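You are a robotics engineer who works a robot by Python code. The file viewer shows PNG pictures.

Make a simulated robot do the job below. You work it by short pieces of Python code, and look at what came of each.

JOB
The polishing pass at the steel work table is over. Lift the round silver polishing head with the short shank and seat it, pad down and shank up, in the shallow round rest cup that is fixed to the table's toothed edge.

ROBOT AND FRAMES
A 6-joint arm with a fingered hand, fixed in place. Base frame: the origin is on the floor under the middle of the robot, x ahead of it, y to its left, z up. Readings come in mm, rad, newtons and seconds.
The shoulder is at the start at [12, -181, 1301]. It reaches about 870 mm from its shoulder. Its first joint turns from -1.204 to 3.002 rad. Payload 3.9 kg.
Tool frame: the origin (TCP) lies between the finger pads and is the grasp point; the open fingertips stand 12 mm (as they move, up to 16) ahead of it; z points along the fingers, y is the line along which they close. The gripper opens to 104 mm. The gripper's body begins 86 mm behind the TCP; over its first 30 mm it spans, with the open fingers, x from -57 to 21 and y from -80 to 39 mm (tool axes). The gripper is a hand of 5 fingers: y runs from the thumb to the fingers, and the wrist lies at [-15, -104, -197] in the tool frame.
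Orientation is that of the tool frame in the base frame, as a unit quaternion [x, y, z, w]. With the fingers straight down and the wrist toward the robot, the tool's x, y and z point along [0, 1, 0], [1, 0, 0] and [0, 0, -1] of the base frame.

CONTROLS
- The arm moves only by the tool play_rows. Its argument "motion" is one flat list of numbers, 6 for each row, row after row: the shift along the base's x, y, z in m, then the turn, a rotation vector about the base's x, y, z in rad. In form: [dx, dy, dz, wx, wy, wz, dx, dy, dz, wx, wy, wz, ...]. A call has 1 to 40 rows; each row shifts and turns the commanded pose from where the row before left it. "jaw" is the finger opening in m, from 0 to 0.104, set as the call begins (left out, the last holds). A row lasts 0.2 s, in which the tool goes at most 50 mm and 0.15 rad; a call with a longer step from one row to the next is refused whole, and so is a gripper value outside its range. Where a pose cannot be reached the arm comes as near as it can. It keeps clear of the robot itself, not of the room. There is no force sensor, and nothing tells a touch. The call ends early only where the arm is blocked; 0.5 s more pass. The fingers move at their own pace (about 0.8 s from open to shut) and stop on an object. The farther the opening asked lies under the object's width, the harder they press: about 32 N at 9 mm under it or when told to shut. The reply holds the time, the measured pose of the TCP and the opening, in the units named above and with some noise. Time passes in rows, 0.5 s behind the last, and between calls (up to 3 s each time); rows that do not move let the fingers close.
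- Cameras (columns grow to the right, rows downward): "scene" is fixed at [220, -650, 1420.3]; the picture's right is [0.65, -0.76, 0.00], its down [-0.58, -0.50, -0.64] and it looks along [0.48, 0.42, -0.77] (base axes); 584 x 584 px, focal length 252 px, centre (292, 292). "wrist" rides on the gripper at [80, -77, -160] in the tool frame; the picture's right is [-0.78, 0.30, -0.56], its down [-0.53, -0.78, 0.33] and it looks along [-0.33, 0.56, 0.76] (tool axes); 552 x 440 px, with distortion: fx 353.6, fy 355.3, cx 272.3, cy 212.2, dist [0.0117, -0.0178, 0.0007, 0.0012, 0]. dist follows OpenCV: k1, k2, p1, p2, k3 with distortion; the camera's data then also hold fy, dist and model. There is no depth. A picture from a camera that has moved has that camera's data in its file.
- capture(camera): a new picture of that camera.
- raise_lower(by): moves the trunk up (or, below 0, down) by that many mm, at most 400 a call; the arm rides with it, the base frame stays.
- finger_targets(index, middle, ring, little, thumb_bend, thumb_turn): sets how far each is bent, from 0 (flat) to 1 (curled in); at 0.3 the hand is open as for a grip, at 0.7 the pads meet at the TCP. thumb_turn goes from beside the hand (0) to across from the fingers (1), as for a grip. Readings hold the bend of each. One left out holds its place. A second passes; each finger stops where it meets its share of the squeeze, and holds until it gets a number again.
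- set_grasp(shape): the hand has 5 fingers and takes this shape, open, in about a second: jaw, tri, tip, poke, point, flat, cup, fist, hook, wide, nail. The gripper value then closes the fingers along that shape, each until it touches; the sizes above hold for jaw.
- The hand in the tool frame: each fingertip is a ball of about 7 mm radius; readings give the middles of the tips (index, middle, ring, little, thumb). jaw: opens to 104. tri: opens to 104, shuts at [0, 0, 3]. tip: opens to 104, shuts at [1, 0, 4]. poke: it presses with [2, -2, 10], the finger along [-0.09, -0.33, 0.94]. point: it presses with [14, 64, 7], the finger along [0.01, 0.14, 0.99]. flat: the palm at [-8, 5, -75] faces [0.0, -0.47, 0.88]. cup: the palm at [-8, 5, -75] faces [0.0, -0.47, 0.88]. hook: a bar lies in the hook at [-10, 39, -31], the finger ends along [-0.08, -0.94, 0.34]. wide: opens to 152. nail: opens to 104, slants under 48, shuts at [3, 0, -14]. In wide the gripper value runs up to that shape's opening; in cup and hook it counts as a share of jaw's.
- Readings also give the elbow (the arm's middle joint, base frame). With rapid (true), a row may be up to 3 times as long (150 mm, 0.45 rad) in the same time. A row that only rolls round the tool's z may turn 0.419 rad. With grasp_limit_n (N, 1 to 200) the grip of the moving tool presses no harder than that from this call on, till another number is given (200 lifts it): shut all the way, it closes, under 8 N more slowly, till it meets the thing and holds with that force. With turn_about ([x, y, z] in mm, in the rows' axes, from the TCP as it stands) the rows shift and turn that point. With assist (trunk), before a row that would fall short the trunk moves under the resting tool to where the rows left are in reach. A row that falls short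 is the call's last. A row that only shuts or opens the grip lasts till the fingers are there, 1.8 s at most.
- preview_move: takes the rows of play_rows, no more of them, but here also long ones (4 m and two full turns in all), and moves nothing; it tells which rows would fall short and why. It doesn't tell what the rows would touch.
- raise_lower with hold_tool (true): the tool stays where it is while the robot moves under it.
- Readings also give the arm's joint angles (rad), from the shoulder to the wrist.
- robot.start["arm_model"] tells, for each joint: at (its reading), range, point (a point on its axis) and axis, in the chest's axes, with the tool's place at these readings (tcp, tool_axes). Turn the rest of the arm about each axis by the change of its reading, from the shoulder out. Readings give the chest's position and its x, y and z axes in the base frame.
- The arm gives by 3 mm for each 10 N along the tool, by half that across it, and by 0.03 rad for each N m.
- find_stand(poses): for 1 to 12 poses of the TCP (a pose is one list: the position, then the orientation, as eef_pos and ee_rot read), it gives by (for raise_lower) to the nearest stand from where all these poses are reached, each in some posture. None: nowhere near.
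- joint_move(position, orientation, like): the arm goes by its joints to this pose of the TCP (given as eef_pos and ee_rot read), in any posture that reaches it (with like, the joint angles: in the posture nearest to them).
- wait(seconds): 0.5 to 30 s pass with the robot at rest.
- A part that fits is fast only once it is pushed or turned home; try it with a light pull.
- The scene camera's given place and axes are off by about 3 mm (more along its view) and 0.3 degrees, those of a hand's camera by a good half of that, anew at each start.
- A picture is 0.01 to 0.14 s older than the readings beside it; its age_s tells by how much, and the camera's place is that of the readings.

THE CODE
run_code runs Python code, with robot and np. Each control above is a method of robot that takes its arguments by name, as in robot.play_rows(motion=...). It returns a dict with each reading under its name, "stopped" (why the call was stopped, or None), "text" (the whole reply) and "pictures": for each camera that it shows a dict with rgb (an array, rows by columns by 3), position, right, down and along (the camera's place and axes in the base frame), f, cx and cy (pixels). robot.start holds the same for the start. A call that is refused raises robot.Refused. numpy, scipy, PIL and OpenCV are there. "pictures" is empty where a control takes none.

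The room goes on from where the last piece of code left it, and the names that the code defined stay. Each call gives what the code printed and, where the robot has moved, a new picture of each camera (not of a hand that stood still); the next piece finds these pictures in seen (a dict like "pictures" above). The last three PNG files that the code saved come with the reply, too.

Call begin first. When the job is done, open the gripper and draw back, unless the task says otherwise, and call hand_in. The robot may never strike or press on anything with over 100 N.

Request:
begin()

```text
The code runs in /workdir/runs/start0.
clock: 0.0
eef_pos: [476.9, -180.1, 1112.7]
ee_rot: [0.706, 0.708, 0.001, -0.001]
grip_width: 103.4
shape: jaw
bend: [0.3, 0.3, 0.3, 0.3, 0.3, 0.97]
fingertips: [[5.9, 57.4, 2.8], [-11.3, 58.9, 3.6], [-28.0, 58.9, 0.8], [-42.6, 57.4, -18.6], [-0.3, -59.0, 2.3]]
joint angles: [0.627, 0.346, 0.0, 2.075, -2.758, 2.014, -2.96]
elbow: [217.7, -292.9, 1064.3]
trunk travel left (down, up): [-403.0, 54.0]
chest position: [-26.7, -4.0, 1299.2]
chest axes: [[1.0, 0.0004, -0.0099], [-0.0004, 1.0, 0.0025], [0.0099, -0.0025, 0.9999]]
at 0 s; pictures: scene, wrist
```

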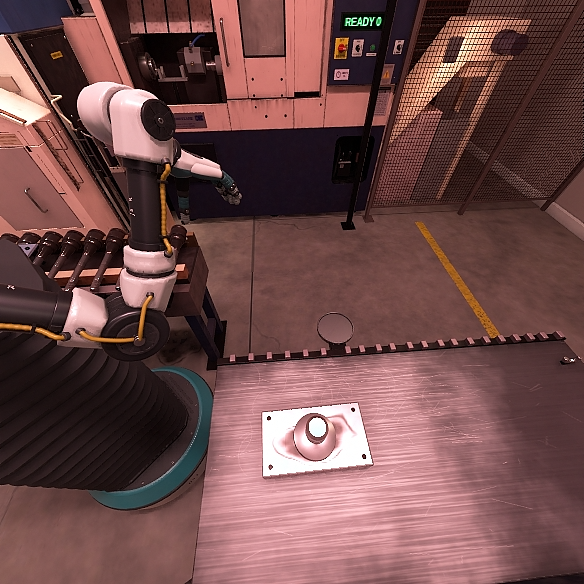

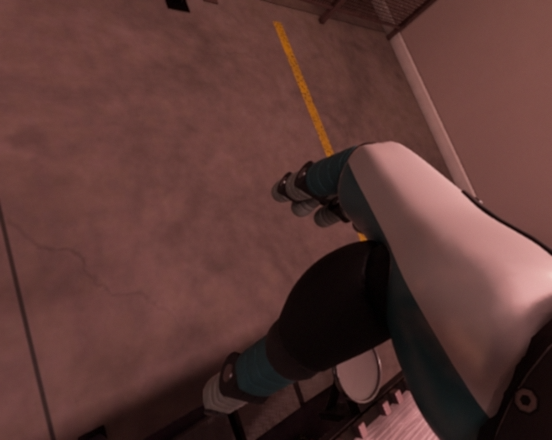

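```python
from PIL import Image
import cv2
s=robot.start
print(s.keys())
print({k:(v if k!='rgb' else v.shape) for k,v in s['pictures']['scene'].items()})
print({k:(v if k!='rgb' else v.shape) for k,v in s['pictures']['wrist'].items()})
print(s['arm_model'])
im=s['pictures']['scene']['rgb']
def crop(im,x0,y0,x1,y1,sc,name):
    c=Image.fromarray(im[y0:y1,x0:x1]).resize(((x1-x0)*sc,(y1-y0)*sc),Image.BICUBIC); c.save(name)
crop(im,250,390,390,490,7,'a.png')
crop(im,295,295,375,375,11,'b.png')
crop(im,0,0,584,584,2,'c.png')
```

```text
dict_keys(['stopped', 'text', 'clock', 'eef_pos', 'ee_rot', 'grip_width', 'shape', 'bend', 'fingertips', 'joint angles', 'elbow', 'trunk travel left (down, up)', 'chest position', 'chest axes', 'pictures', 'arm_model'])
{'position': array([ 220. , -650. , 1420.3]), 'right': array([ 0.6515, -0.7587,  0.    ]), 'down': array([-0.5835, -0.501 , -0.6391]), 'along': array([ 0.4849,  0.4164, -0.7691]), 'f': 251.5, 'cx': 292.0, 'cy': 292.0, 'age_s': 0.05, 'rgb': (584, 584, 3)}
{'position': array([ 398.9,  -99.4, 1273.8]), 'right': array([ 0.2976, -0.7757,  0.5565]), 'down': array([-0.7763, -0.536 , -0.3319]), 'along': array([ 0.5558, -0.3332, -0.7616]), 'f': 353.6, 'cx': 272.3, 'cy': 212.2, 'fy': 355.3, 'dist': array([ 0.0117, -0.0178,  0.0007,  0.0012,  0.    ]), 'model': 'radial', 'age_s': 0.052, 'rgb': (440, 552, 3)}
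{'at': [0.6264, 0.34523, 0.0, 2.0752, -2.75814, 2.01481, -2.96095], 'range': [[-1.15192, 2.96706], [-0.40143, 2.56563], [0.0, 0.0], [0.03491, 2.51327], [-2.86234, 2.86234], [-2.00713, 2.00713], [-3.00197, 3.00197]], 'point': [[38.6, -108.4, 1.3], [38.6, -178.1, 1.5], [93.5, -211.8, -74.0], [245.6, -290.6, -232.8], [314.6, -283.4, -158.7], [396.8, -188.6, 16.0], [430.4, -188.7, -27.6]], 'axis': [[0.0, -1.0, 0.0025], [-0.8095, -0.0014, -0.5871], [0.0, 0.0, 0.0], [-0.1987, -0.9403, 0.2763], [0.4417, 0.1657, 0.8817], [-0.143, 0.9832, -0.1131], [0.6101, -0.0024, -0.7923]], 'slides': [False, False, False, False, False, False, False], 'tcp': [503.3, -174.2, -180.2], 'tool_axes': [[-0.0006, 1.0, -0.0036], [0.9999, 0.0007, 0.0104], [0.0104, -0.0035, -0.9999]]}
at 0 s; pictures: a.png, b.png, c.png
```

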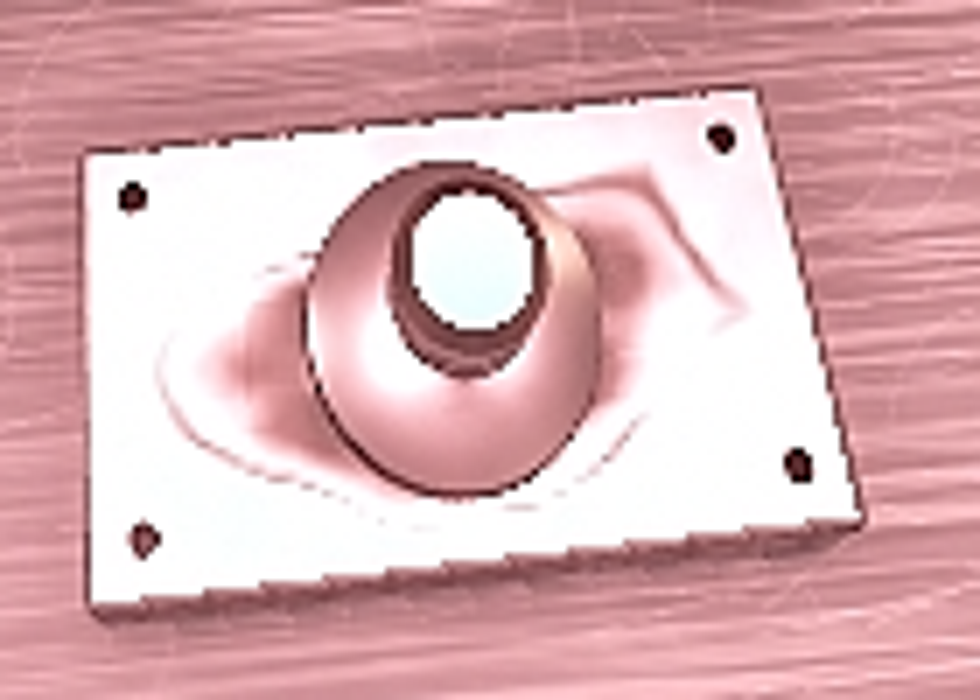

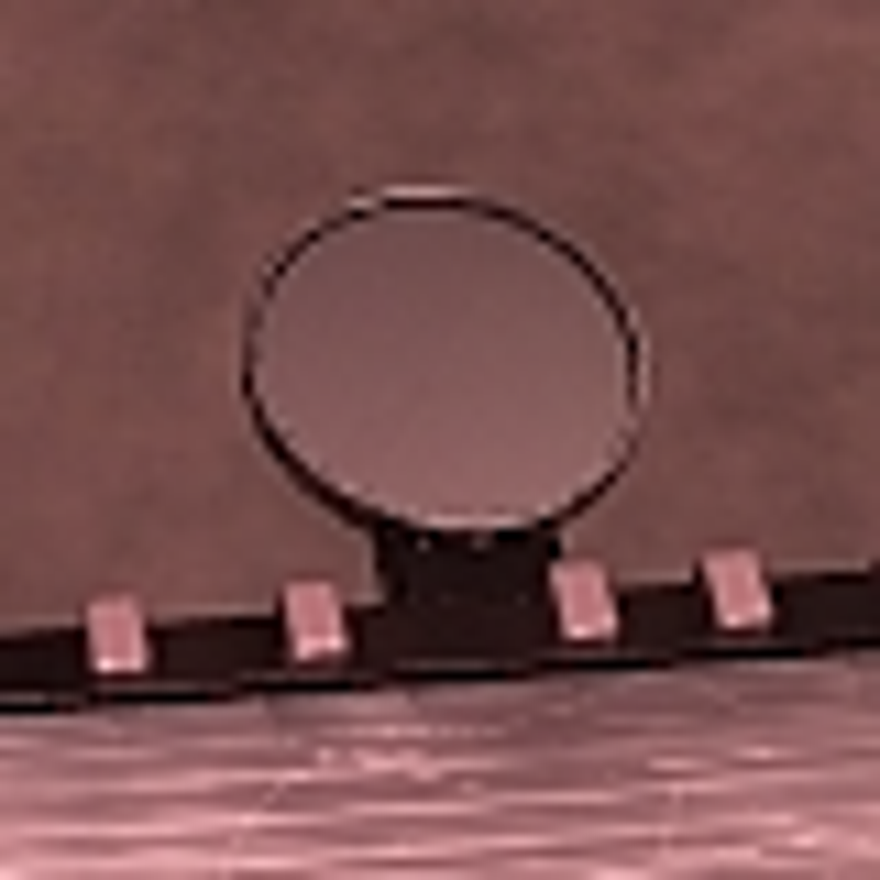

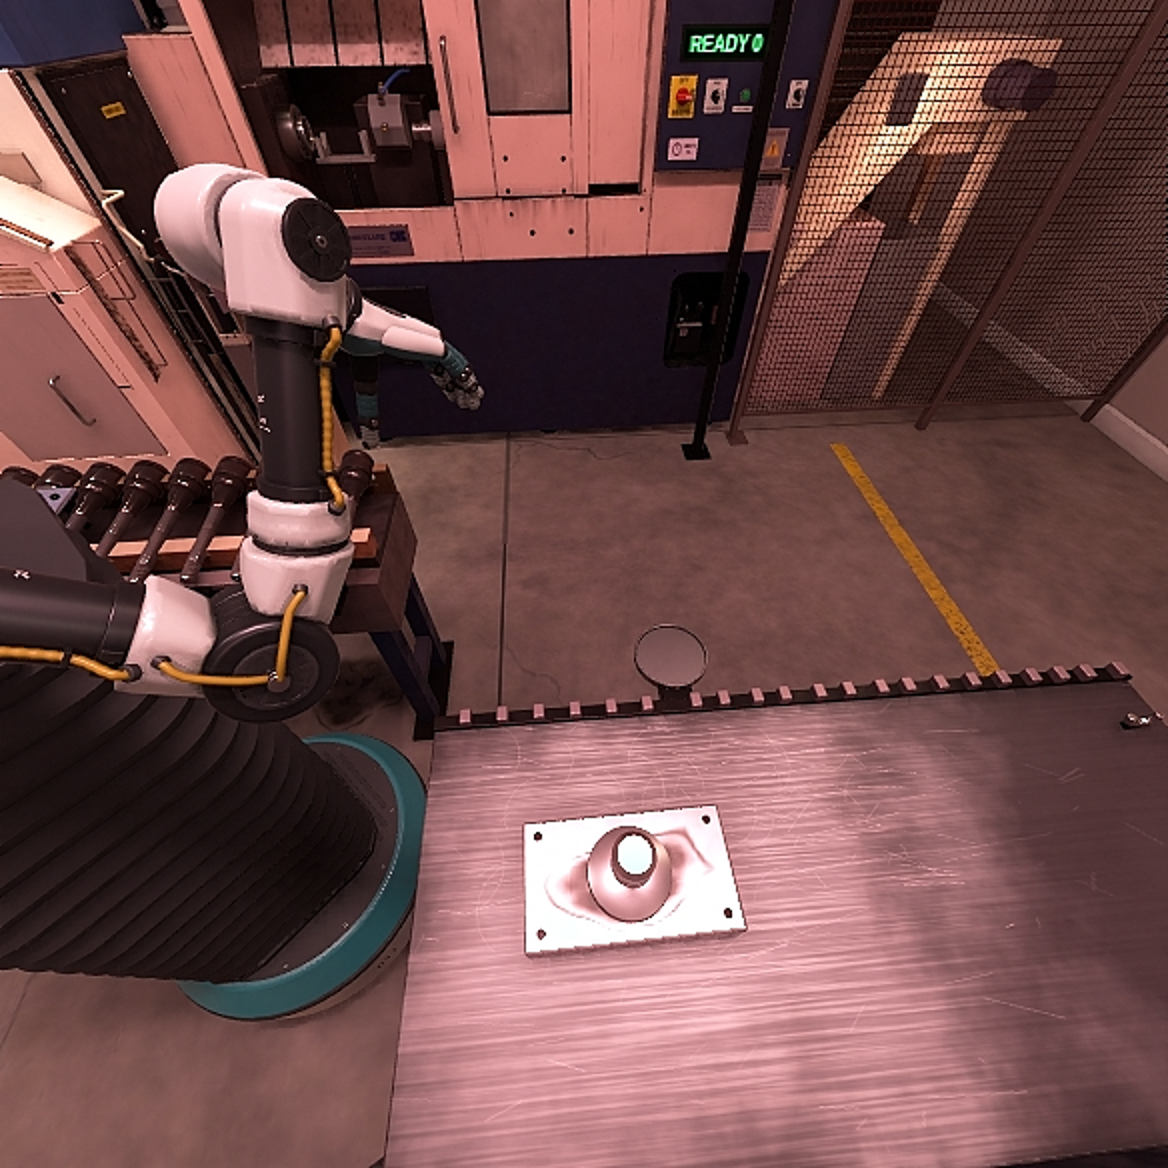

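```python
from scipy.spatial.transform import Rotation as Rot
def ray(c,u,v):
    if 'dist' in c:
        K=np.array([[c['f'],0,c['cx']],[0,c['fy'],c['cy']],[0,0,1]])
        x,y=cv2.undistortPoints(np.array([[[u,v]]],float),K,np.array(c['dist']))[0,0]
    else:
        x,y=(u-c['cx'])/c['f'],(v-c['cy'])/c['f']
    d=x*np.array(c['right'])+y*np.array(c['down'])+np.array(c['along'])
    return np.array(c['position'],float),d/np.linalg.norm(d)
def proj(c,P):
    P=np.atleast_2d(P)-np.array(c['position'])
    X=np.stack([P@c['right'],P@c['down'],P@c['along']],1)
    if 'dist' in c:
        K=np.array([[c['f'],0,c['cx']],[0,c['fy'],c['cy']],[0,0,1]])
        return cv2.projectPoints(X,np.zeros(3),np.zeros(3),K,np.array(c['dist']))[0][:,0]
    return np.stack([c['cx']+c['f']*X[:,0]/X[:,2],c['cy']+c['f']*X[:,1]/X[:,2]],1)
def tri(rs):
    A=np.zeros((3,3));b=np.zeros(3)
    for p,d in rs:
        M=np.eye(3)-np.outer(d,d);A+=M;b+=M@p
    X=np.linalg.solve(A,b)
    return X,[float(np.linalg.norm((np.eye(3)-np.outer(d,d))@(X-p))) for p,d in rs]
def onz(c,u,v,z):
    p,d=ray(c,u,v);return p+d*(z-p[2])/d[2]
S0=s['pictures']['scene'];W0=s['pictures']['wrist']
crop(W0['rgb'],300,320,440,440,7,'a.png')
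X,e=tri([ray(S0,335.3,327.7),ray(W0,357,372)]);print(X,e)
for z in (X[2]-30,X[2],X[2]+30):
    print(z,onz(S0,315,437,z),onz(S0,318,427,z+60),onz(S0,317,426.5,z), [onz(S0,u,v,z).round() for u,v in [(262,412),(358,403),(373,464),(263,476),(217,365),(565,341)]])
```

```text
[ 552.6804965  -509.0175533   856.40337222] [3.9857193406079947, 3.985719340608343]
826.4033722197014 [ 328.62784153 -619.63136352  826.40337222] [ 334.75305969 -616.85726229  886.40337222] [ 347.0304336  -610.94520593  826.40337222] [array([ 291., -502.,  826.]), array([ 445., -652.,  826.]), array([ 366., -734.,  826.]), array([ 212., -584.,  826.]), array([ 295., -341.,  826.]), array([ 937., -985.,  826.])]
856.4033722197014 [ 323.14063198 -621.1654      856.40337222] [ 328.30501037 -618.71957436  916.40337222] [ 340.61363843 -612.9180136   856.40337222] [array([ 288., -509.,  856.]), array([ 434., -652.,  856.]), array([ 358., -730.,  856.]), array([ 212., -587.,  856.]), array([ 292., -356.,  856.]), array([ 901., -969.,  856.])]
886.4033722197014 [ 317.65342243 -622.69943648  886.40337222] [ 321.85696104 -620.58188642  946.40337222] [ 334.19684327 -614.89082127  886.40337222] [array([ 284., -517.,  886.]), array([ 422., -652.,  886.]), array([ 351., -726.,  886.]), array([ 213., -591.,  886.]), array([ 288., -372.,  886.]), array([ 864., -952.,  886.])]
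at 0 s; pictures: a.png
```

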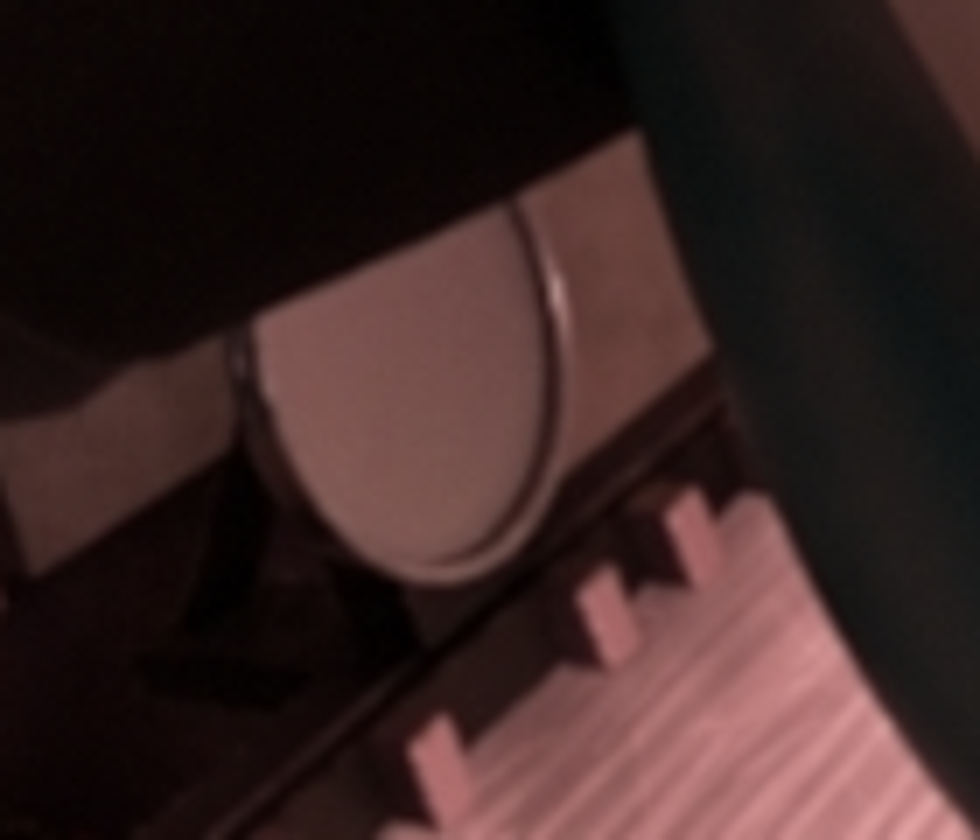

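```python
last=dict(s)
def Rdown(yaw):
    return Rot.from_euler('z',yaw,degrees=True)*Rot.from_matrix(np.array([[0,1,0],[1,0,0],[0,0,-1]]).T)
def rows_to(p,R,step=30,astep=0.1,frm=None):
    p0=np.array(last['eef_pos'],float) if frm is None else frm[0]
    R0=Rot.from_quat(last['ee_rot']) if frm is None else frm[1]
    d=np.array(p,float)-p0; w=(R*R0.inv()).as_rotvec() if R is not None else np.zeros(3)
    n=int(max(1,np.ceil(np.linalg.norm(d)/step),np.ceil(np.linalg.norm(w)/astep)))
    return list(np.tile(np.r_[d/1000/n,w/n],n).astype(float))
def show(r):
    global last
    last=r
    print({k:r[k] for k in ['stopped','clock','eef_pos','ee_rot','grip_width','joint angles','elbow','bend'] if k in r})
    return r
def goto(p,R=None,step=30,astep=0.1,**kw):
    return show(robot.play_rows(motion=rows_to(p,R,step,astep),**kw))
def prev(p,R=None):
    print(robot.preview_move(motion=rows_to(p,R,45,0.14))['text'])
R=Rdown(-40)
p=np.array([553,-509,856])-R.apply([62,61,170])
print(p)
prev(p,R)
p2=np.array([325,-620,880])-R.apply([62,61,170]);print(p2)
prev(p2,R)
prev([325,-620,900],R)
prev([553,-509,880],R)
```

```text
[ 466.41845717 -517.28471128 1026.        ]
every row is in reach
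fingertips at the last pose, as now bent (base frame): [[513.0, -548.0, 1025.0], [503.0, -562.0, 1024.0], [492.0, -575.0, 1028.0], [481.0, -585.0, 1047.0], [420.0, -477.0, 1026.0]]
[ 238.41845717 -628.28471128 1050.        ]
would fall short: row 5, 6, 7, 8, 9, 10, 11, 12 (row 5: the arm can't take that pose from this posture; short by 27.0 mm and 0.035 rad; the last pose is in reach with the trunk moved by -400.0 mm; with assist the robot looks for a place from which the rows are in reach)
fingertips at the last pose, as now bent (base frame): [[285.0, -659.0, 1049.0], [274.0, -673.0, 1048.0], [263.0, -686.0, 1052.0], [252.0, -696.0, 1071.0], [191.0, -588.0, 1049.0]]
would fall short: row 6, 7, 8, 9, 10, 11, 12 (row 6: the arm can't take that pose from this posture; short by 4.0 mm and 0.0 rad; the last pose is in reach with the trunk moved by 50.0 mm; with assist the robot looks for a place from which the rows are in reach)
fingertips at the last pose, as now bent (base frame): [[371.0, -652.0, 899.0], [361.0, -665.0, 898.0], [350.0, -678.0, 902.0], [339.0, -688.0, 921.0], [278.0, -581.0, 899.0]]
every row is in reach
fingertips at the last pose, as now bent (base frame): [[599.0, -540.0, 878.0], [589.0, -554.0, 877.0], [578.0, -567.0, 881.0], [567.0, -577.0, 900.0], [506.0, -469.0, 879.0]]
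at 0 s; pictures: scene, wrist
```

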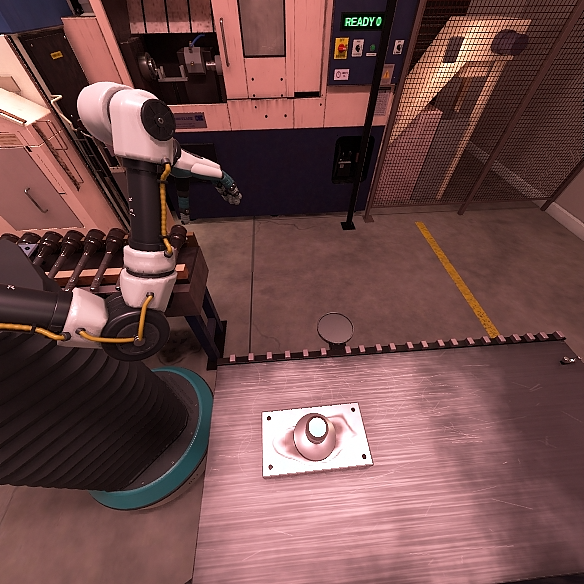

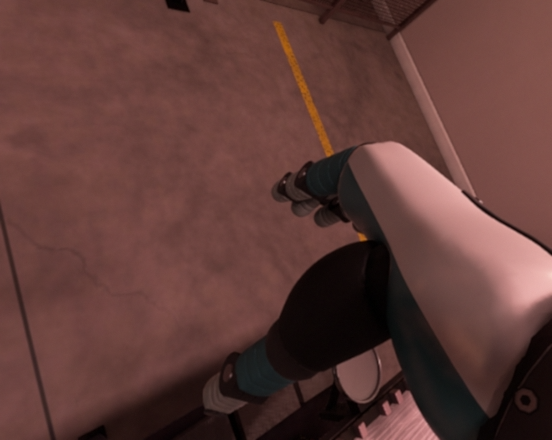

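```python
from scipy.optimize import least_squares
M=s['arm_model']
q0=np.array(M['at']);rng=np.array(M['range']);pts=np.array(M['point']);axs=np.array(M['axis'])
T0=np.array(M['tool_axes']).T; tcp0=np.array(M['tcp'])
def fk(q,rd=None):
    rd=rd or last
    Rm=np.eye(3);t=np.zeros(3);P=[]
    for i in range(7):
        P.append(Rm@pts[i]+t)
        if i==2: continue
        a=axs[i]/np.linalg.norm(axs[i])
        Ri=Rot.from_rotvec(a*(q[i]-q0[i])).as_matrix()
        t=Rm@(pts[i]-Ri@pts[i])+t; Rm=Rm@Ri
    C=np.array(rd['chest axes']).T;c=np.array(rd['chest position'])
    return C@(Rm@tcp0+t)+c, Rot.from_matrix(C@Rm@T0), np.array([C@p+c for p in P])
print(fk(q0)[0],fk(q0)[1].as_quat(),fk(q0)[2].round())
idx=[0,1,3,4,5,6]
def ik(p,R,qi,rd=None,bounded=True):
    def f(x):
        q=np.zeros(7);q[idx]=x
        a,b,_=fk(q,rd)
        return np.r_[a-p,300*(b*R.inv()).as_rotvec()]
    x0=np.clip(np.array(qi)[idx],rng[idx,0]+1e-3,rng[idx,1]-1e-3)
    r=least_squares(f,x0,bounds=(rng[idx,0],rng[idx,1]) if bounded else (-np.inf,np.inf))
    q=np.zeros(7);q[idx]=r.x
    return q,np.linalg.norm(r.fun)
np.set_printoptions(precision=2,suppress=True,linewidth=160)
qB=np.array([0.6,0.35,0,2.0,0.38,-2.0,0.18])
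for yaw in (0,-20,-40,-60,-80,-100):
    for p in ([325,-620,910],[325,-620,1000],[553,-509,900],[553,-509,1000]):
        a,e=ik(np.array(p),Rdown(yaw),q0,bounded=False); b,e2=ik(np.array(p),Rdown(yaw),qB,bounded=False)
        print(yaw,p,a,round(e,1),b,round(e2,1),fk(b)[2][3].round())
```

```text
[ 474.8857  -177.54818 1113.59985] [ 7.06733634e-01  7.07479494e-01 -1.91922498e-04  5.46962070e-04] [[  12. -112. 1300.]
 [  12. -182. 1300.]
 [  66. -216. 1224.]
 [ 217. -294. 1063.]
 [ 286. -287. 1137.]
 [ 370. -192. 1311.]
 [ 404. -192. 1267.]]
0 [325, -620, 910] [-0.71  1.44  0.    1.12 -0.49  0.49 -4.4 ] 20.9 [-0.85  1.78  0.    1.24  2.97 -0.38 -1.2 ] 24.9 [  82. -506. 1321.]
0 [325, -620, 1000] [-0.4   1.49  0.    0.95 -0.82  0.85 -4.14] 58.4 [-0.52  1.72  0.    1.2   2.42 -0.69 -0.76] 66.1 [  63. -509. 1327.]
0 [553, -509, 900] [ 0.57  0.77  0.    0.79 -2.15  0.97 -3.77] 0.0 [ 0.53  0.63  0.    1.15  0.71 -1.11 -0.27] 0.0 [ 171. -376. 1082.]
0 [553, -509, 1000] [ 0.63  0.87  0.    0.99 -2.18  1.19 -3.61] 0.0 [ 0.59  0.71  0.    1.34  0.74 -1.33 -0.15] 0.0 [ 174. -399. 1107.]
-20 [325, -620, 910] [-0.72  1.49  0.    1.18 -0.91  0.29 -3.66] 33.9 [-0.75  1.51  0.    1.51  0.9  -0.26  0.87] 43.5 [  19. -512. 1264.]
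-20 [325, -620, 1000] [-0.38  1.53  0.    1.05 -1.21  0.72 -3.48] 74.3 [-0.35  1.56  0.    1.44  1.5  -0.71  0.26] 84.7 [  39. -513. 1285.]
-20 [553, -509, 900] [ 0.51  0.77  0.    0.98 -2.45  0.97 -3.19] 0.0 [ 0.48  0.56  0.    1.22  0.39 -1.11  0.18] 0.0 [ 167. -358. 1064.]
-20 [553, -509, 1000] [ 0.58  0.86  0.    1.16 -2.43  1.21 -3.11] 0.0 [ 0.56  0.64  0.    1.41  0.44 -1.36  0.23] 0.0 [ 176. -380. 1089.]
-40 [325, -620, 910] [-0.68  1.62  0.    1.3  -1.9   0.41 -2.3 ] 32.9 [-0.7   1.44  0.    1.61  0.54 -0.58  1.43] 38.2 [   8. -510. 1249.]
-40 [325, -620, 1000] [-0.34  1.6   0.    1.25 -1.78  0.78 -2.59] 73.2 [-0.33  1.46  0.    1.63  0.9  -0.95  1.02] 81.0 [  28. -511. 1256.]
-40 [553, -509, 900] [ 0.52  0.72  0.    1.09 -2.78  1.11 -2.71] 0.0 [ 0.51  0.47  0.    1.2   0.08 -1.17  0.57] 0.0 [ 179. -333. 1056.]
-40 [553, -509, 1000] [ 0.6   0.81  0.    1.26 -2.72  1.35 -2.71] 0.0 [ 0.59  0.54  0.    1.38  0.14 -1.44  0.54] 0.0 [ 193. -352. 1079.]
-60 [325, -620, 910] [-0.64  1.67  0.    1.44 -2.2   0.7  -1.67] 17.2 [-0.64  1.41  0.    1.71  0.51 -0.92  1.72] 22.1 [   5. -509. 1240.]
-60 [325, -620, 1000] [-0.34  1.65  0.    1.42 -2.07  1.   -1.96] 55.4 [-0.33  1.42  0.    1.74  0.71 -1.23  1.46] 61.5 [  24. -509. 1243.]
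-60 [553, -509, 900] [ 0.58  0.64  0.    1.1  -3.06  1.29 -2.35] 0.0 [ 0.58  0.39  0.    1.08 -0.17 -1.27  0.91] 0.0 [ 204. -309. 1060.]
-60 [553, -509, 1000] [ 0.67  0.72  0.    1.27 -3.    1.53 -2.4 ] 0.0 [ 0.67  0.44  0.    1.27 -0.12 -1.53  0.82] 0.0 [ 219. -324. 1082.]
-80 [325, -620, 910] [-0.78  1.85  0.    1.45 -2.09  0.81 -1.25] 0.0 [-0.63  1.45  0.    1.77  0.59 -1.14  2.01] 0.0 [  13. -511. 1251.]
-80 [325, -620, 1000] [-0.32  1.66  0.    1.49 -2.14  1.21 -1.58] 29.4 [-0.3   1.4   0.    1.8   0.69 -1.46  1.77] 35.2 [  24. -508. 1238.]
-80 [553, -509, 900] [ 0.69  0.56  0.    1.01 -3.28  1.45 -2.06] 0.0 [ 0.71  0.33  0.    0.89 -0.35 -1.38  1.24] 0.0 [ 236. -290. 1079.]
-80 [553, -509, 1000] [ 0.77  0.62  0.    1.19 -3.25  1.69 -2.15] 0.0 [ 0.78  0.37  0.    1.09 -0.33 -1.62  1.11] 0.0 [ 248. -301. 1099.]
-100 [325, -620, 910] [-0.07  1.24  0.    1.43 -2.53  1.49 -1.46] 0.0 [-0.1   0.97  0.    1.63  0.34 -1.64  1.8 ] 0.0 [  21. -455. 1111.]
-100 [325, -620, 1000] [-0.3   1.66  0.    1.49 -2.11  1.39 -1.31] 1.1 [-0.27  1.41  0.    1.81  0.76 -1.64  2.04] 7.4 [  26. -509. 1240.]
-100 [553, -509, 900] [ 0.87  0.49  0.    0.76 -3.46  1.55 -1.77] 0.0 [ 0.9   0.29  0.    0.55 -0.47 -1.44  1.58] 0.0 [ 277. -277. 1123.]
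-100 [553, -509, 1000] [ 0.9   0.54  0.    1.01 -3.45  1.8  -1.9 ] 0.0 [ 0.92  0.32  0.    0.83 -0.45 -1.7   1.42] 0.0 [ 279. -286. 1132.]
at 0 s; pictures: none, as the robot has not moved
```

```python
R=Rdown(-35)
p=np.array([553,-509,856])-R.apply([62,61,170])
print(p,ik(p,R,q0))
r=goto(p,R,step=35)
```

```text
[ 467.47 -524.8  1026.  ] (array([ 0.24,  1.2 ,  0.  ,  1.51, -2.3 ,  1.23, -2.56]), np.float64(1.4722343949639162e-13))
{'stopped': None, 'clock': 3.4, 'eef_pos': [466.0, -522.8, 1027.0], 'ee_rot': [0.887, 0.462, -0.002, 0.002], 'grip_width': 103.4, 'joint angles': [0.243, 1.204, 0.0, 1.539, -2.307, 1.251, -2.546], 'elbow': [70.8, -492.1, 1191.2], 'bend': [0.3, 0.3, 0.3, 0.3, 0.3, 0.97]}
at 3 s; pictures: scene, wrist
```

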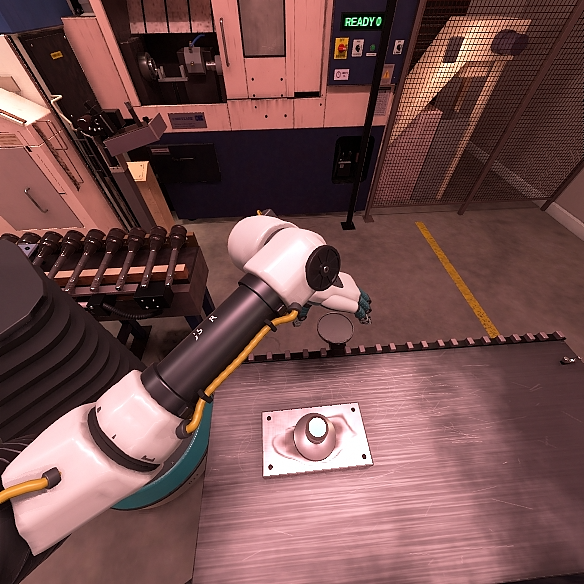

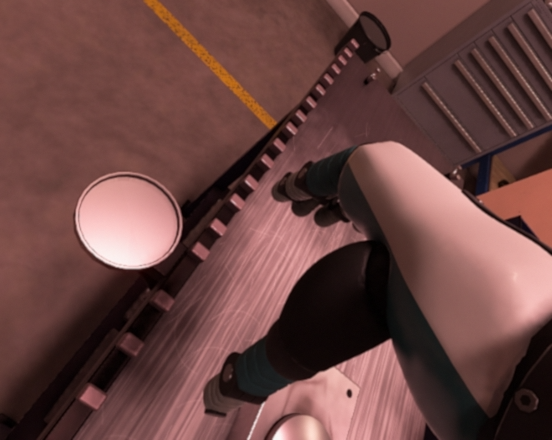

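```python
W1=seen['wrist'];S1=seen['scene']
crop(W1['rgb'],60,160,210,310,7,'a.png')
crop(W1['rgb'],220,360,380,440,6,'b.png')
print(tri([ray(S0,335.3,327.7),ray(W1,129,220.5)]))
print({k:v for k,v in W1.items() if k!='rgb'})
```

```text
(array([ 562.41, -505.78,  844.84]), [1.6777237632910478, 1.6777237632909578])
{'position': array([ 449.1, -411.2, 1188.3]), 'right': array([-0.2 , -0.8 ,  0.56]), 'down': array([-0.94,  0.01, -0.33]), 'along': array([ 0.26, -0.6 , -0.76]), 'f': 353.6, 'cx': 272.3, 'cy': 212.2, 'fy': 355.3, 'dist': array([ 0.01, -0.02,  0.  ,  0.  ,  0.  ]), 'model': 'radial', 'age_s': 0.028}
at 3 s; pictures: a.png, b.png
```

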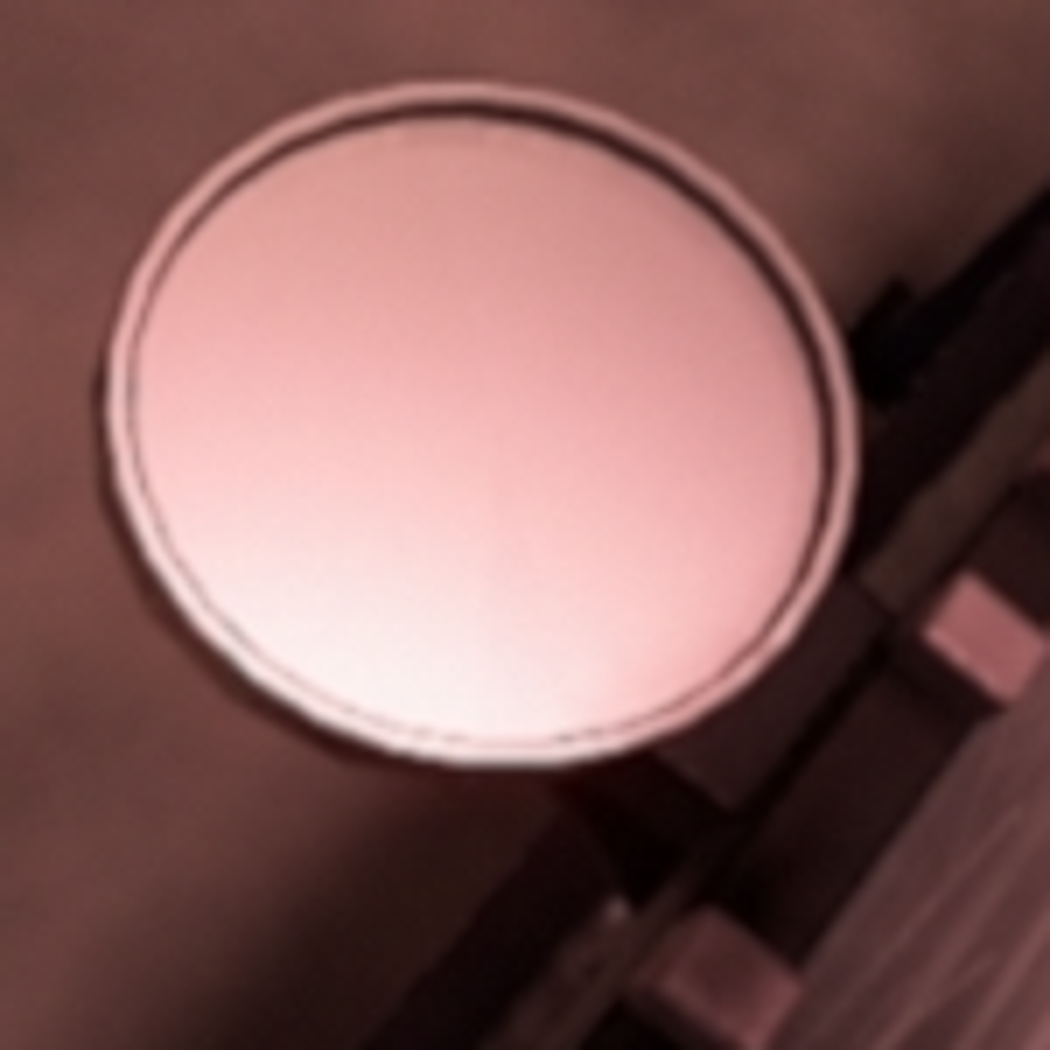

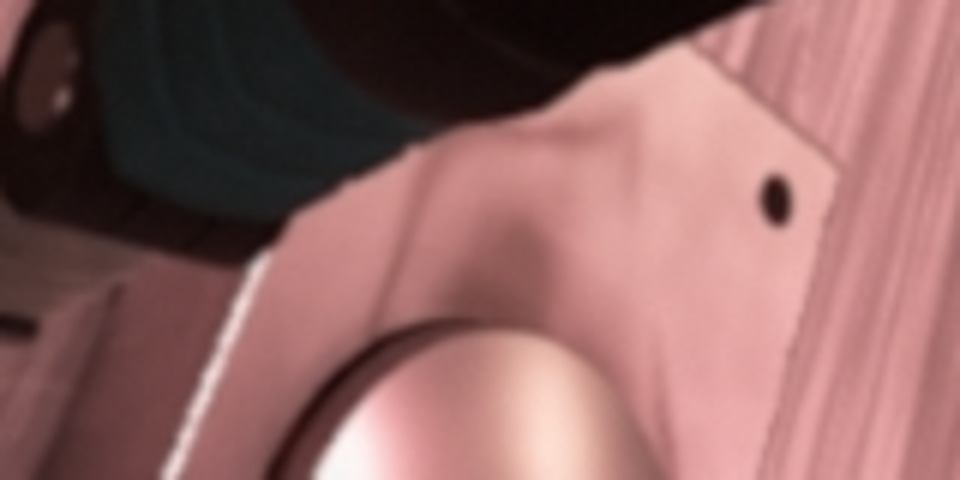

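```python
def chk(p,R,n=5):
    p0=np.array(last['eef_pos']);R0=Rot.from_quat(last['ee_rot']);w=(R*R0.inv()).as_rotvec();q=np.array(last['joint angles'])
    for t in np.linspace(0,1,n+1)[1:]:
        q,e=ik(p0+(np.array(p)-p0)*t,Rot.from_rotvec(w*t)*R0,q)
        P=fk(q)[2]
        print(round(t,2),q,round(e,1),'elbow',P[3].round(),'wrist',P[5].round())
R=Rdown(-90)
p=np.array([330,-620,870])-R.apply([50,45,160]);print(p)
chk(p,R);prev(p,R)
```

```text
[ 280. -575. 1030.]
0.2 [ 0.05  1.4   0.    1.63 -2.25  1.21 -2.2 ] 0.0 elbow [  43. -509. 1246.] wrist [ 346. -468. 1225.]
0.4 [-0.22  1.68  0.    1.68 -2.13  1.12 -1.81] 7.8 elbow [  49. -512. 1329.] wrist [ 332. -461. 1224.]
0.6 [-0.22  1.69  0.    1.7  -2.16  1.27 -1.62] 23.8 elbow [  49. -512. 1330.] wrist [ 330. -455. 1222.]
0.8 [-0.24  1.69  0.    1.71 -2.16  1.41 -1.46] 38.6 elbow [  50. -512. 1330.] wrist [ 328. -452. 1218.]
1.0 [-0.25  1.68  0.    1.7  -2.15  1.54 -1.31] 52.9 elbow [  50. -512. 1328.] wrist [ 327. -455. 1213.]
would fall short: row 3, 4, 5, 6, 7 (row 3: the arm can't take that pose from this posture; short by 25.0 mm and 0.122 rad; no clear posture reaches the last pose from here; it does with the tool turned by [-0.367, 0.367, 0.0] rad about the base axes; with assist the robot looks for a place from which the rows are in reach)
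fingertips at the last pose, as now bent (base frame): [[285.0, -633.0, 1027.0], [268.0, -634.0, 1026.0], [251.0, -634.0, 1030.0], [236.0, -632.0, 1049.0], [279.0, -516.0, 1028.0]]
at 3 s; pictures: scene, wrist
```

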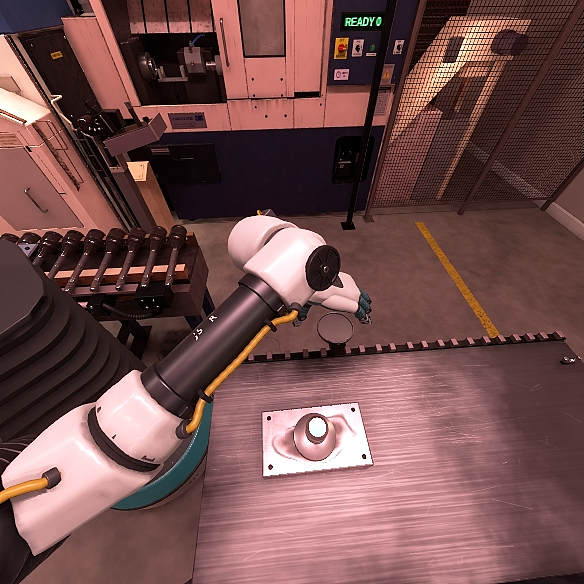

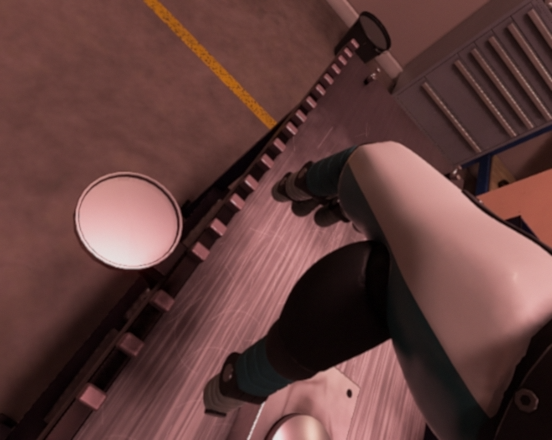

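```python
print(last['chest position'],last['chest axes'],last['trunk travel left (down, up)'])
rdU=dict(last);rdU['chest position']=list(np.array(last['chest position'])+[0,0,50])
qA=np.array([-0.07,1.24,0,1.43,-2.53,1.49,-1.46])
for z in (880,920,960,1000):
  for yaw in (-70,-80,-90,-100,-110,-120,-130):
    a,e=ik(np.array([328,-620,z]),Rdown(yaw),qA);b,e2=ik(np.array([328,-620,z]),Rdown(yaw),qA,rdU)
    print(z,yaw,a,round(e,1),b,round(e2,1))
```

```text
[-27.2, -5.0, 1299.6] [[1.0, 0.0, -0.0093], [0.0, 1.0, 0.0043], [0.0093, -0.0043, 0.9999]] [-403.0, 54.0]
880 -70 [-0.39  1.41  0.    1.45 -2.39  0.96 -1.69] 0.0 [-0.25  1.18  0.    1.35 -2.56  0.97 -1.82] 0.0
880 -80 [-0.25  1.31  0.    1.44 -2.48  1.15 -1.63] 0.0 [-0.16  1.13  0.    1.34 -2.64  1.13 -1.72] 0.0
880 -90 [-0.13  1.22  0.    1.42 -2.56  1.33 -1.57] 0.0 [-0.07  1.07  0.    1.32 -2.7   1.28 -1.63] 0.0
880 -100 [-0.03  1.14  0.    1.38 -2.64  1.48 -1.5 ] 0.0 [ 0.02  1.01  0.    1.27 -2.77  1.4  -1.55] 0.0
880 -110 [ 0.08  1.08  0.    1.32 -2.71  1.61 -1.44] 0.0 [ 0.11  0.96  0.    1.21 -2.83  1.52 -1.46] 0.0
880 -120 [ 0.17  1.02  0.    1.25 -2.78  1.71 -1.36] 0.0 [ 0.19  0.93  0.    1.14 -2.86  1.61 -1.37] 2.3
880 -130 [ 0.27  0.97  0.    1.16 -2.83  1.8  -1.28] 0.0 [ 0.25  0.91  0.    1.07 -2.86  1.68 -1.27] 8.8
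920 -70 [-0.58  1.67  0.    1.47 -2.2   0.86 -1.54] 9.1 [-0.35  1.36  0.    1.43 -2.43  0.97 -1.72] 0.0
920 -80 [-0.41  1.54  0.    1.49 -2.28  1.08 -1.5 ] 0.0 [-0.23  1.27  0.    1.42 -2.51  1.16 -1.65] 0.0
920 -90 [-0.2   1.37  0.    1.47 -2.42  1.33 -1.51] 0.0 [-0.12  1.19  0.    1.4  -2.59  1.32 -1.58] 0.0
920 -100 [-0.06  1.26  0.    1.44 -2.52  1.52 -1.47] 0.0 [-0.02  1.11  0.    1.36 -2.66  1.47 -1.51] 0.0
920 -110 [ 0.06  1.17  0.    1.39 -2.61  1.66 -1.42] 0.0 [ 0.08  1.05  0.    1.3  -2.73  1.59 -1.44] 0.0
920 -120 [ 0.17  1.1   0.    1.32 -2.7   1.78 -1.35] 0.0 [ 0.18  1.    0.    1.23 -2.8   1.69 -1.37] 0.0
920 -130 [ 0.26  1.04  0.    1.24 -2.77  1.88 -1.28] 0.0 [ 0.27  0.95  0.    1.14 -2.85  1.78 -1.29] 0.0
960 -70 [-0.46  1.67  0.    1.47 -2.16  0.98 -1.64] 26.8 [-0.61  1.68  0.    1.47 -2.22  0.83 -1.51] 4.1
960 -80 [-0.44  1.67  0.    1.49 -2.16  1.09 -1.49] 13.8 [-0.35  1.46  0.    1.48 -2.35  1.12 -1.55] 0.0
960 -90 [-0.43  1.67  0.    1.5  -2.15  1.19 -1.36] 0.3 [-0.18  1.33  0.    1.46 -2.46  1.34 -1.53] 0.0
960 -100 [-0.09  1.38  0.    1.48 -2.39  1.53 -1.43] 0.0 [-0.05  1.23  0.    1.42 -2.55  1.51 -1.48] 0.0
960 -110 [ 0.06  1.26  0.    1.43 -2.52  1.71 -1.4 ] 0.0 [ 0.06  1.15  0.    1.37 -2.64  1.65 -1.42] 0.0
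960 -120 [ 0.18  1.18  0.    1.37 -2.62  1.84 -1.35] 0.0 [ 0.17  1.08  0.    1.3  -2.72  1.77 -1.36] 0.0
960 -130 [ 0.28  1.11  0.    1.3  -2.71  1.95 -1.29] 0.0 [ 0.26  1.02  0.    1.22 -2.78  1.86 -1.28] 0.0
1000 -70 [-0.33  1.66  0.    1.47 -2.12  1.11 -1.75] 40.2 [-0.49  1.67  0.    1.47 -2.17  0.95 -1.62] 22.8
1000 -80 [-0.32  1.67  0.    1.49 -2.14  1.21 -1.58] 26.7 [-0.47  1.67  0.    1.49 -2.17  1.06 -1.47] 10.0
1000 -90 [-0.31  1.66  0.    1.5  -2.13  1.31 -1.44] 12.6 [-0.3   1.53  0.    1.5  -2.27  1.28 -1.44] 0.0
1000 -100 [-0.18  1.56  0.    1.5  -2.21  1.48 -1.37] 0.0 [-0.08  1.35  0.    1.47 -2.43  1.53 -1.44] 0.0
1000 -110 [ 0.06  1.36  0.    1.47 -2.42  1.74 -1.39] 0.0 [ 0.06  1.24  0.    1.42 -2.54  1.7  -1.4 ] 0.0
1000 -120 [ 0.2   1.25  0.    1.41 -2.56  1.9  -1.35] 0.0 [ 0.17  1.16  0.    1.36 -2.64  1.83 -1.35] 0.0
1000 -130 [ 0.3   1.18  0.    1.34 -2.64  2.01 -1.29] 3.0 [ 0.27  1.09  0.    1.28 -2.72  1.94 -1.28] 0.0
at 3 s; pictures: none, as the robot has not moved
```

```python
r=show(robot.raise_lower(by=45))
print(r['chest position'],r['trunk travel left (down, up)'])
R=Rdown(-105);p=np.array([345,-540,1000])
chk(p,R,8);
chk([466,-523,1000],Rdown(-70),4)
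```

```text
{'stopped': None, 'clock': 4.6, 'eef_pos': [465.8, -523.7, 1071.4], 'ee_rot': [0.887, 0.463, -0.002, 0.001], 'grip_width': 103.4, 'joint angles': [0.243, 1.203, 0.0, 1.541, -2.309, 1.26, -2.548], 'elbow': [69.0, -487.9, 1233.8], 'bend': [0.3, 0.3, 0.3, 0.3, 0.3, 0.97]}
[-28.3, -5.7, 1341.9] [-448.0, 9.0]
0.12 [ 0.19  1.22  0.    1.58 -2.37  1.3  -2.35] 0.0 elbow [  61. -495. 1237.] wrist [ 365. -464. 1260.]
0.25 [ 0.16  1.23  0.    1.63 -2.43  1.38 -2.17] 0.0 elbow [  57. -496. 1238.] wrist [ 360. -454. 1251.]
0.38 [ 0.13  1.23  0.    1.66 -2.49  1.46 -2.  ] 0.0 elbow [  54. -495. 1236.] wrist [ 357. -445. 1242.]
0.5 [ 0.12  1.22  0.    1.69 -2.54  1.56 -1.86] 0.0 elbow [  53. -494. 1231.] wrist [ 356. -439. 1233.]
0.62 [ 0.11  1.2   0.    1.7  -2.58  1.65 -1.73] 0.0 elbow [  53. -491. 1224.] wrist [ 355. -434. 1224.]
0.75 [ 0.1   1.17  0.    1.7  -2.61  1.74 -1.61] 0.0 elbow [  53. -489. 1218.] wrist [ 356. -432. 1215.]
0.88 [ 0.1   1.15  0.    1.68 -2.63  1.82 -1.49] 0.0 elbow [  54. -486. 1211.] wrist [ 357. -432. 1206.]
1.0 [ 0.1   1.13  0.    1.66 -2.64  1.89 -1.37] 0.0 elbow [  54. -483. 1205.] wrist [ 358. -435. 1197.]
0.25 [ 0.27  1.13  0.    1.54 -2.45  1.34 -2.41] 0.0 elbow [  76. -482. 1213.] wrist [ 380. -462. 1251.]
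0.5 [ 0.29  1.05  0.    1.54 -2.6   1.43 -2.29] 0.0 elbow [  86. -470. 1192.] wrist [ 391. -449. 1233.]
0.75 [ 0.32  0.97  0.    1.53 -2.73  1.51 -2.18] 0.0 elbow [  98. -456. 1173.] wrist [ 403. -439. 1215.]
1.0 [ 0.35  0.89  0.    1.5  -2.86  1.58 -2.08] 0.0 elbow [ 110. -441. 1157.] wrist [ 416. -430. 1197.]
at 5 s; pictures: scene, wrist
```

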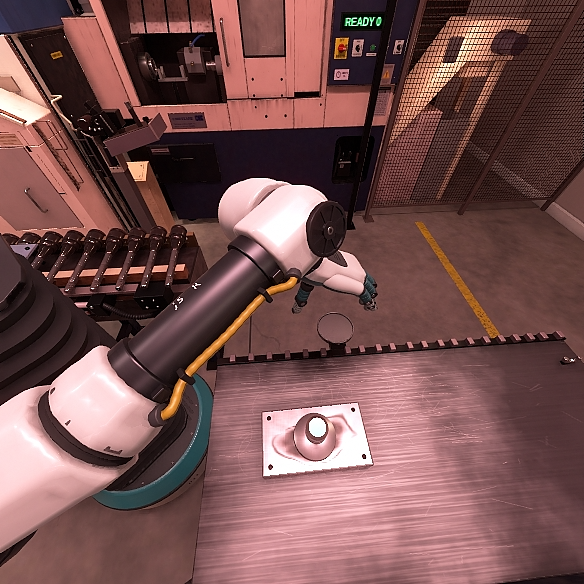

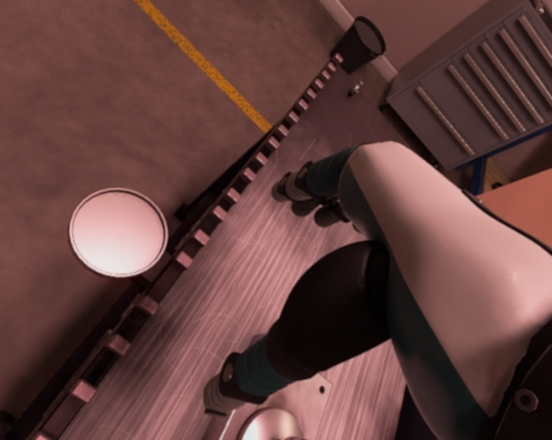

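```python
W2=seen['wrist']
R=Rdown(-103);p=np.array([335,-540,1000])
r=goto(p,R,step=25,astep=0.09)
```

```text
{'stopped': None, 'clock': 7.8, 'eef_pos': [335.5, -540.2, 1001.1], 'ee_rot': [0.993, -0.115, 0.002, 0.002], 'grip_width': 103.4, 'joint angles': [0.031, 1.201, 0.0, 1.707, -2.567, 1.845, -1.326], 'elbow': [44.6, -491.2, 1222.0], 'bend': [0.3, 0.3, 0.3, 0.3, 0.3, 0.97]}
at 8 s; pictures: scene, wrist
```

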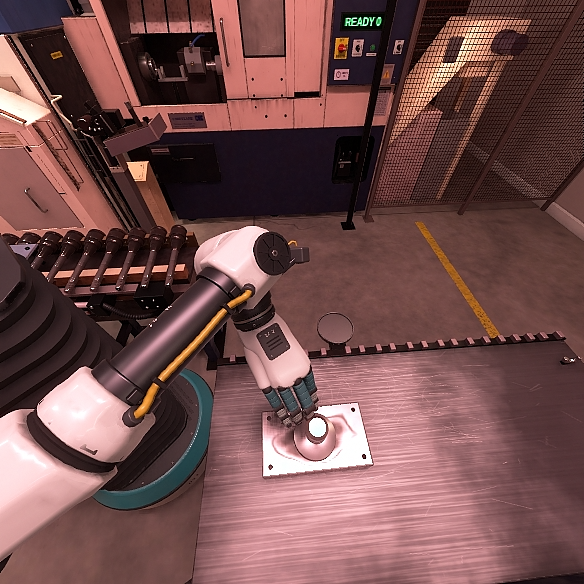

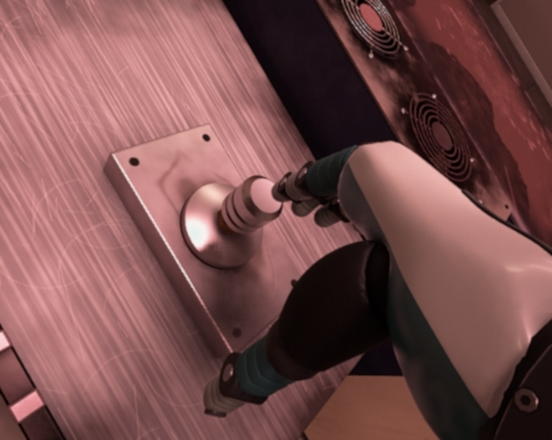

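```python
W3=seen['wrist']
crop(W3['rgb'],170,160,300,280,8,'a.png')
print(tri([ray(S0,317.5,426.8),ray(W3,266,194.5)]))
for a,b in [((353,409.5),(134,161.5)),((364,456.5),(206,138)),((268.7,418),(236,332))]:
    print(tri([ray(S0,*a),ray(W3,*b)]))
```

```text
(array([ 318.96, -620.52,  958.47]), [0.0036003683069244815, 0.0036003683070388926])
(array([ 408.19, -650.92,  878.  ]), [0.11954721299560578, 0.11954721299556474])
(array([ 352.23, -708.59,  877.89]), [0.20169511726082934, 0.20169511726108974])
(array([ 285.59, -532.18,  877.83]), [0.5114776407854525, 0.5114776407853742])
at 8 s; pictures: a.png
```

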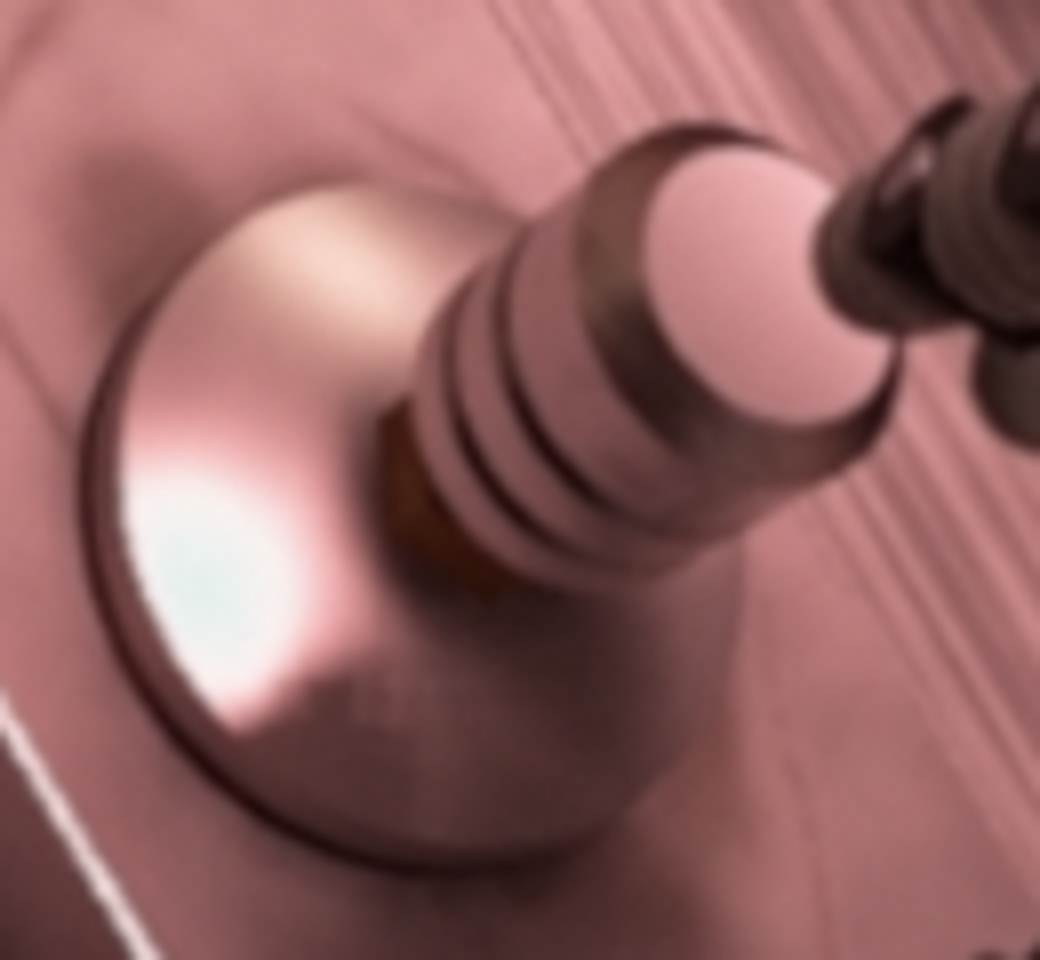

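```python
def cp(P,x0,y0,sc,off=0.5): return np.array(P,float)/sc+[x0-off,y0-off]
def fitc(obs,init,tilt=False):
    def f(x):
        n=np.array([x[4],x[5],1.]) if tilt else np.array([0,0,1.]);n/=np.linalg.norm(n)
        out=[]
        for c,P in obs:
            for u,v in P:
                p,d=ray(c,u,v);X=p+d*((x[:3]-p)@n)/(d@n);out.append(np.linalg.norm(X-x[:3])-x[3])
        return np.array(out)
    r=least_squares(f,np.array(list(init)+([0,0] if tilt else []),float));return r.x,np.sqrt((r.fun**2).mean())
topW=cp([(645,240),(660,185),(700,153),(745,147),(800,172),(890,370),(860,410),(810,424),(740,405),(680,345),(652,290)],170,160,8)
topS=cp([(411,262),(425,212),(470,191),(520,212),(540,265),(520,315),(478,331),(430,310)],250,390,7,0)
print('top',fitc([(W3,topW),(S0,topS)],[319,-620,958,14]))
print('top',fitc([(W3,topW),(S0,topS)],[319,-620,958,14],True))
shW=cp([(578,250),(585,190),(625,145),(690,122),(760,132),(600,340),(660,430),(740,482),(810,485),(870,445),(902,370)],170,160,8)
shS=cp([(392,265),(410,205),(470,178),(530,205),(550,265)],250,390,7,0)
print('shank',fitc([(W3,shW),(S0,shS)],[319,-620,950,19]))
dW=cp([(122,480),(130,370),(170,290),(240,220),(330,185),(420,187),(520,215),(745,590),(720,700),(235,735),(160,620)],170,160,8)
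dS=cp([(308,320),(325,235),(370,185),(440,160),(520,180),(575,240),(602,320),(590,410),(540,475),(460,494),(380,467),(328,400)],250,390,7,0)
print('disc',fitc([(W3,dW),(S0,dS)],[319,-620,890,40]))
print('disc',fitc([(W3,dW),(S0,dS)],[319,-620,890,40],True))
lW=cp([(80,490),(100,370),(110,640),(190,770),(300,850),(430,877),(560,860)],170,160,8)
for z in (870,874,878,882,886):
    print(z,np.array([np.linalg.norm(onz(W3,u,v,z)[:2]-[319,-620.5]) for u,v in lW]))
bW=cp([(412,400),(420,470),(470,540),(550,585),(620,592),(435,315)],170,160,8)
for z in (910,915,920,925,930):
    print(z,np.array([np.linalg.norm(onz(W3,u,v,z)[:2]-[319,-620.5]) for u,v in bW]))
cW=cp([(106,400),(130,290),(200,180),(320,105),(450,80),(600,105),(720,180),(820,300),(860,440),(835,570),(760,680),(640,750),(510,768),(370,742),(240,670),(150,560)],60,160,7)
cS=cp([(240,370),(265,260),(330,205),(420,185),(530,215),(610,280),(652,370),(630,460),(560,515),(470,533),(370,515),(280,450)],295,295,11,0)
print('cup',fitc([(W1,cW),(S0,cS)],[560,-505,845,50]))
crop(W2['rgb'],50,170,190,300,7,'a.png')
```

```text
top (array([ 318.6 , -620.73,  958.21,   14.62]), np.float64(0.6669160231167031))
top (array([ 318.74, -620.77,  957.76,   14.91,   -0.06,   -0.1 ]), np.float64(0.45292195535122093))
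shank (array([ 318.92, -620.51,  953.88,   18.84]), np.float64(0.34731845878909673))
disc (array([ 318.75, -621.29,  890.35,   39.33]), np.float64(0.3992936557874226))
disc (array([ 318.85, -621.43,  890.53,   39.32,    0.03,   -0.02]), np.float64(0.32860903470068425))
870 [36.21 38.74 34.92 35.73 37.06 38.57 42.42]
874 [37.5  39.24 36.8  37.62 38.53 39.25 42.06]
878 [38.87 39.86 38.69 39.52 40.04 40.04 41.84]
882 [40.31 40.6  40.58 41.42 41.6  40.93 41.77]
886 [41.8  41.45 42.49 43.34 43.21 41.93 41.84]
910 [14.56 14.17 13.94 15.54 18.41 17.66]
915 [16.71 17.25 17.05 17.35 18.62 17.74]
920 [19.21 20.39 20.2  19.58 19.47 18.52]
925 [21.94 23.57 23.39 22.11 20.89 19.9 ]
930 [24.82 26.76 26.6  24.83 22.77 21.77]
cup (array([ 560.69, -506.81,  852.54,   49.04]), np.float64(0.6432221740503797))
at 8 s; pictures: a.png
```

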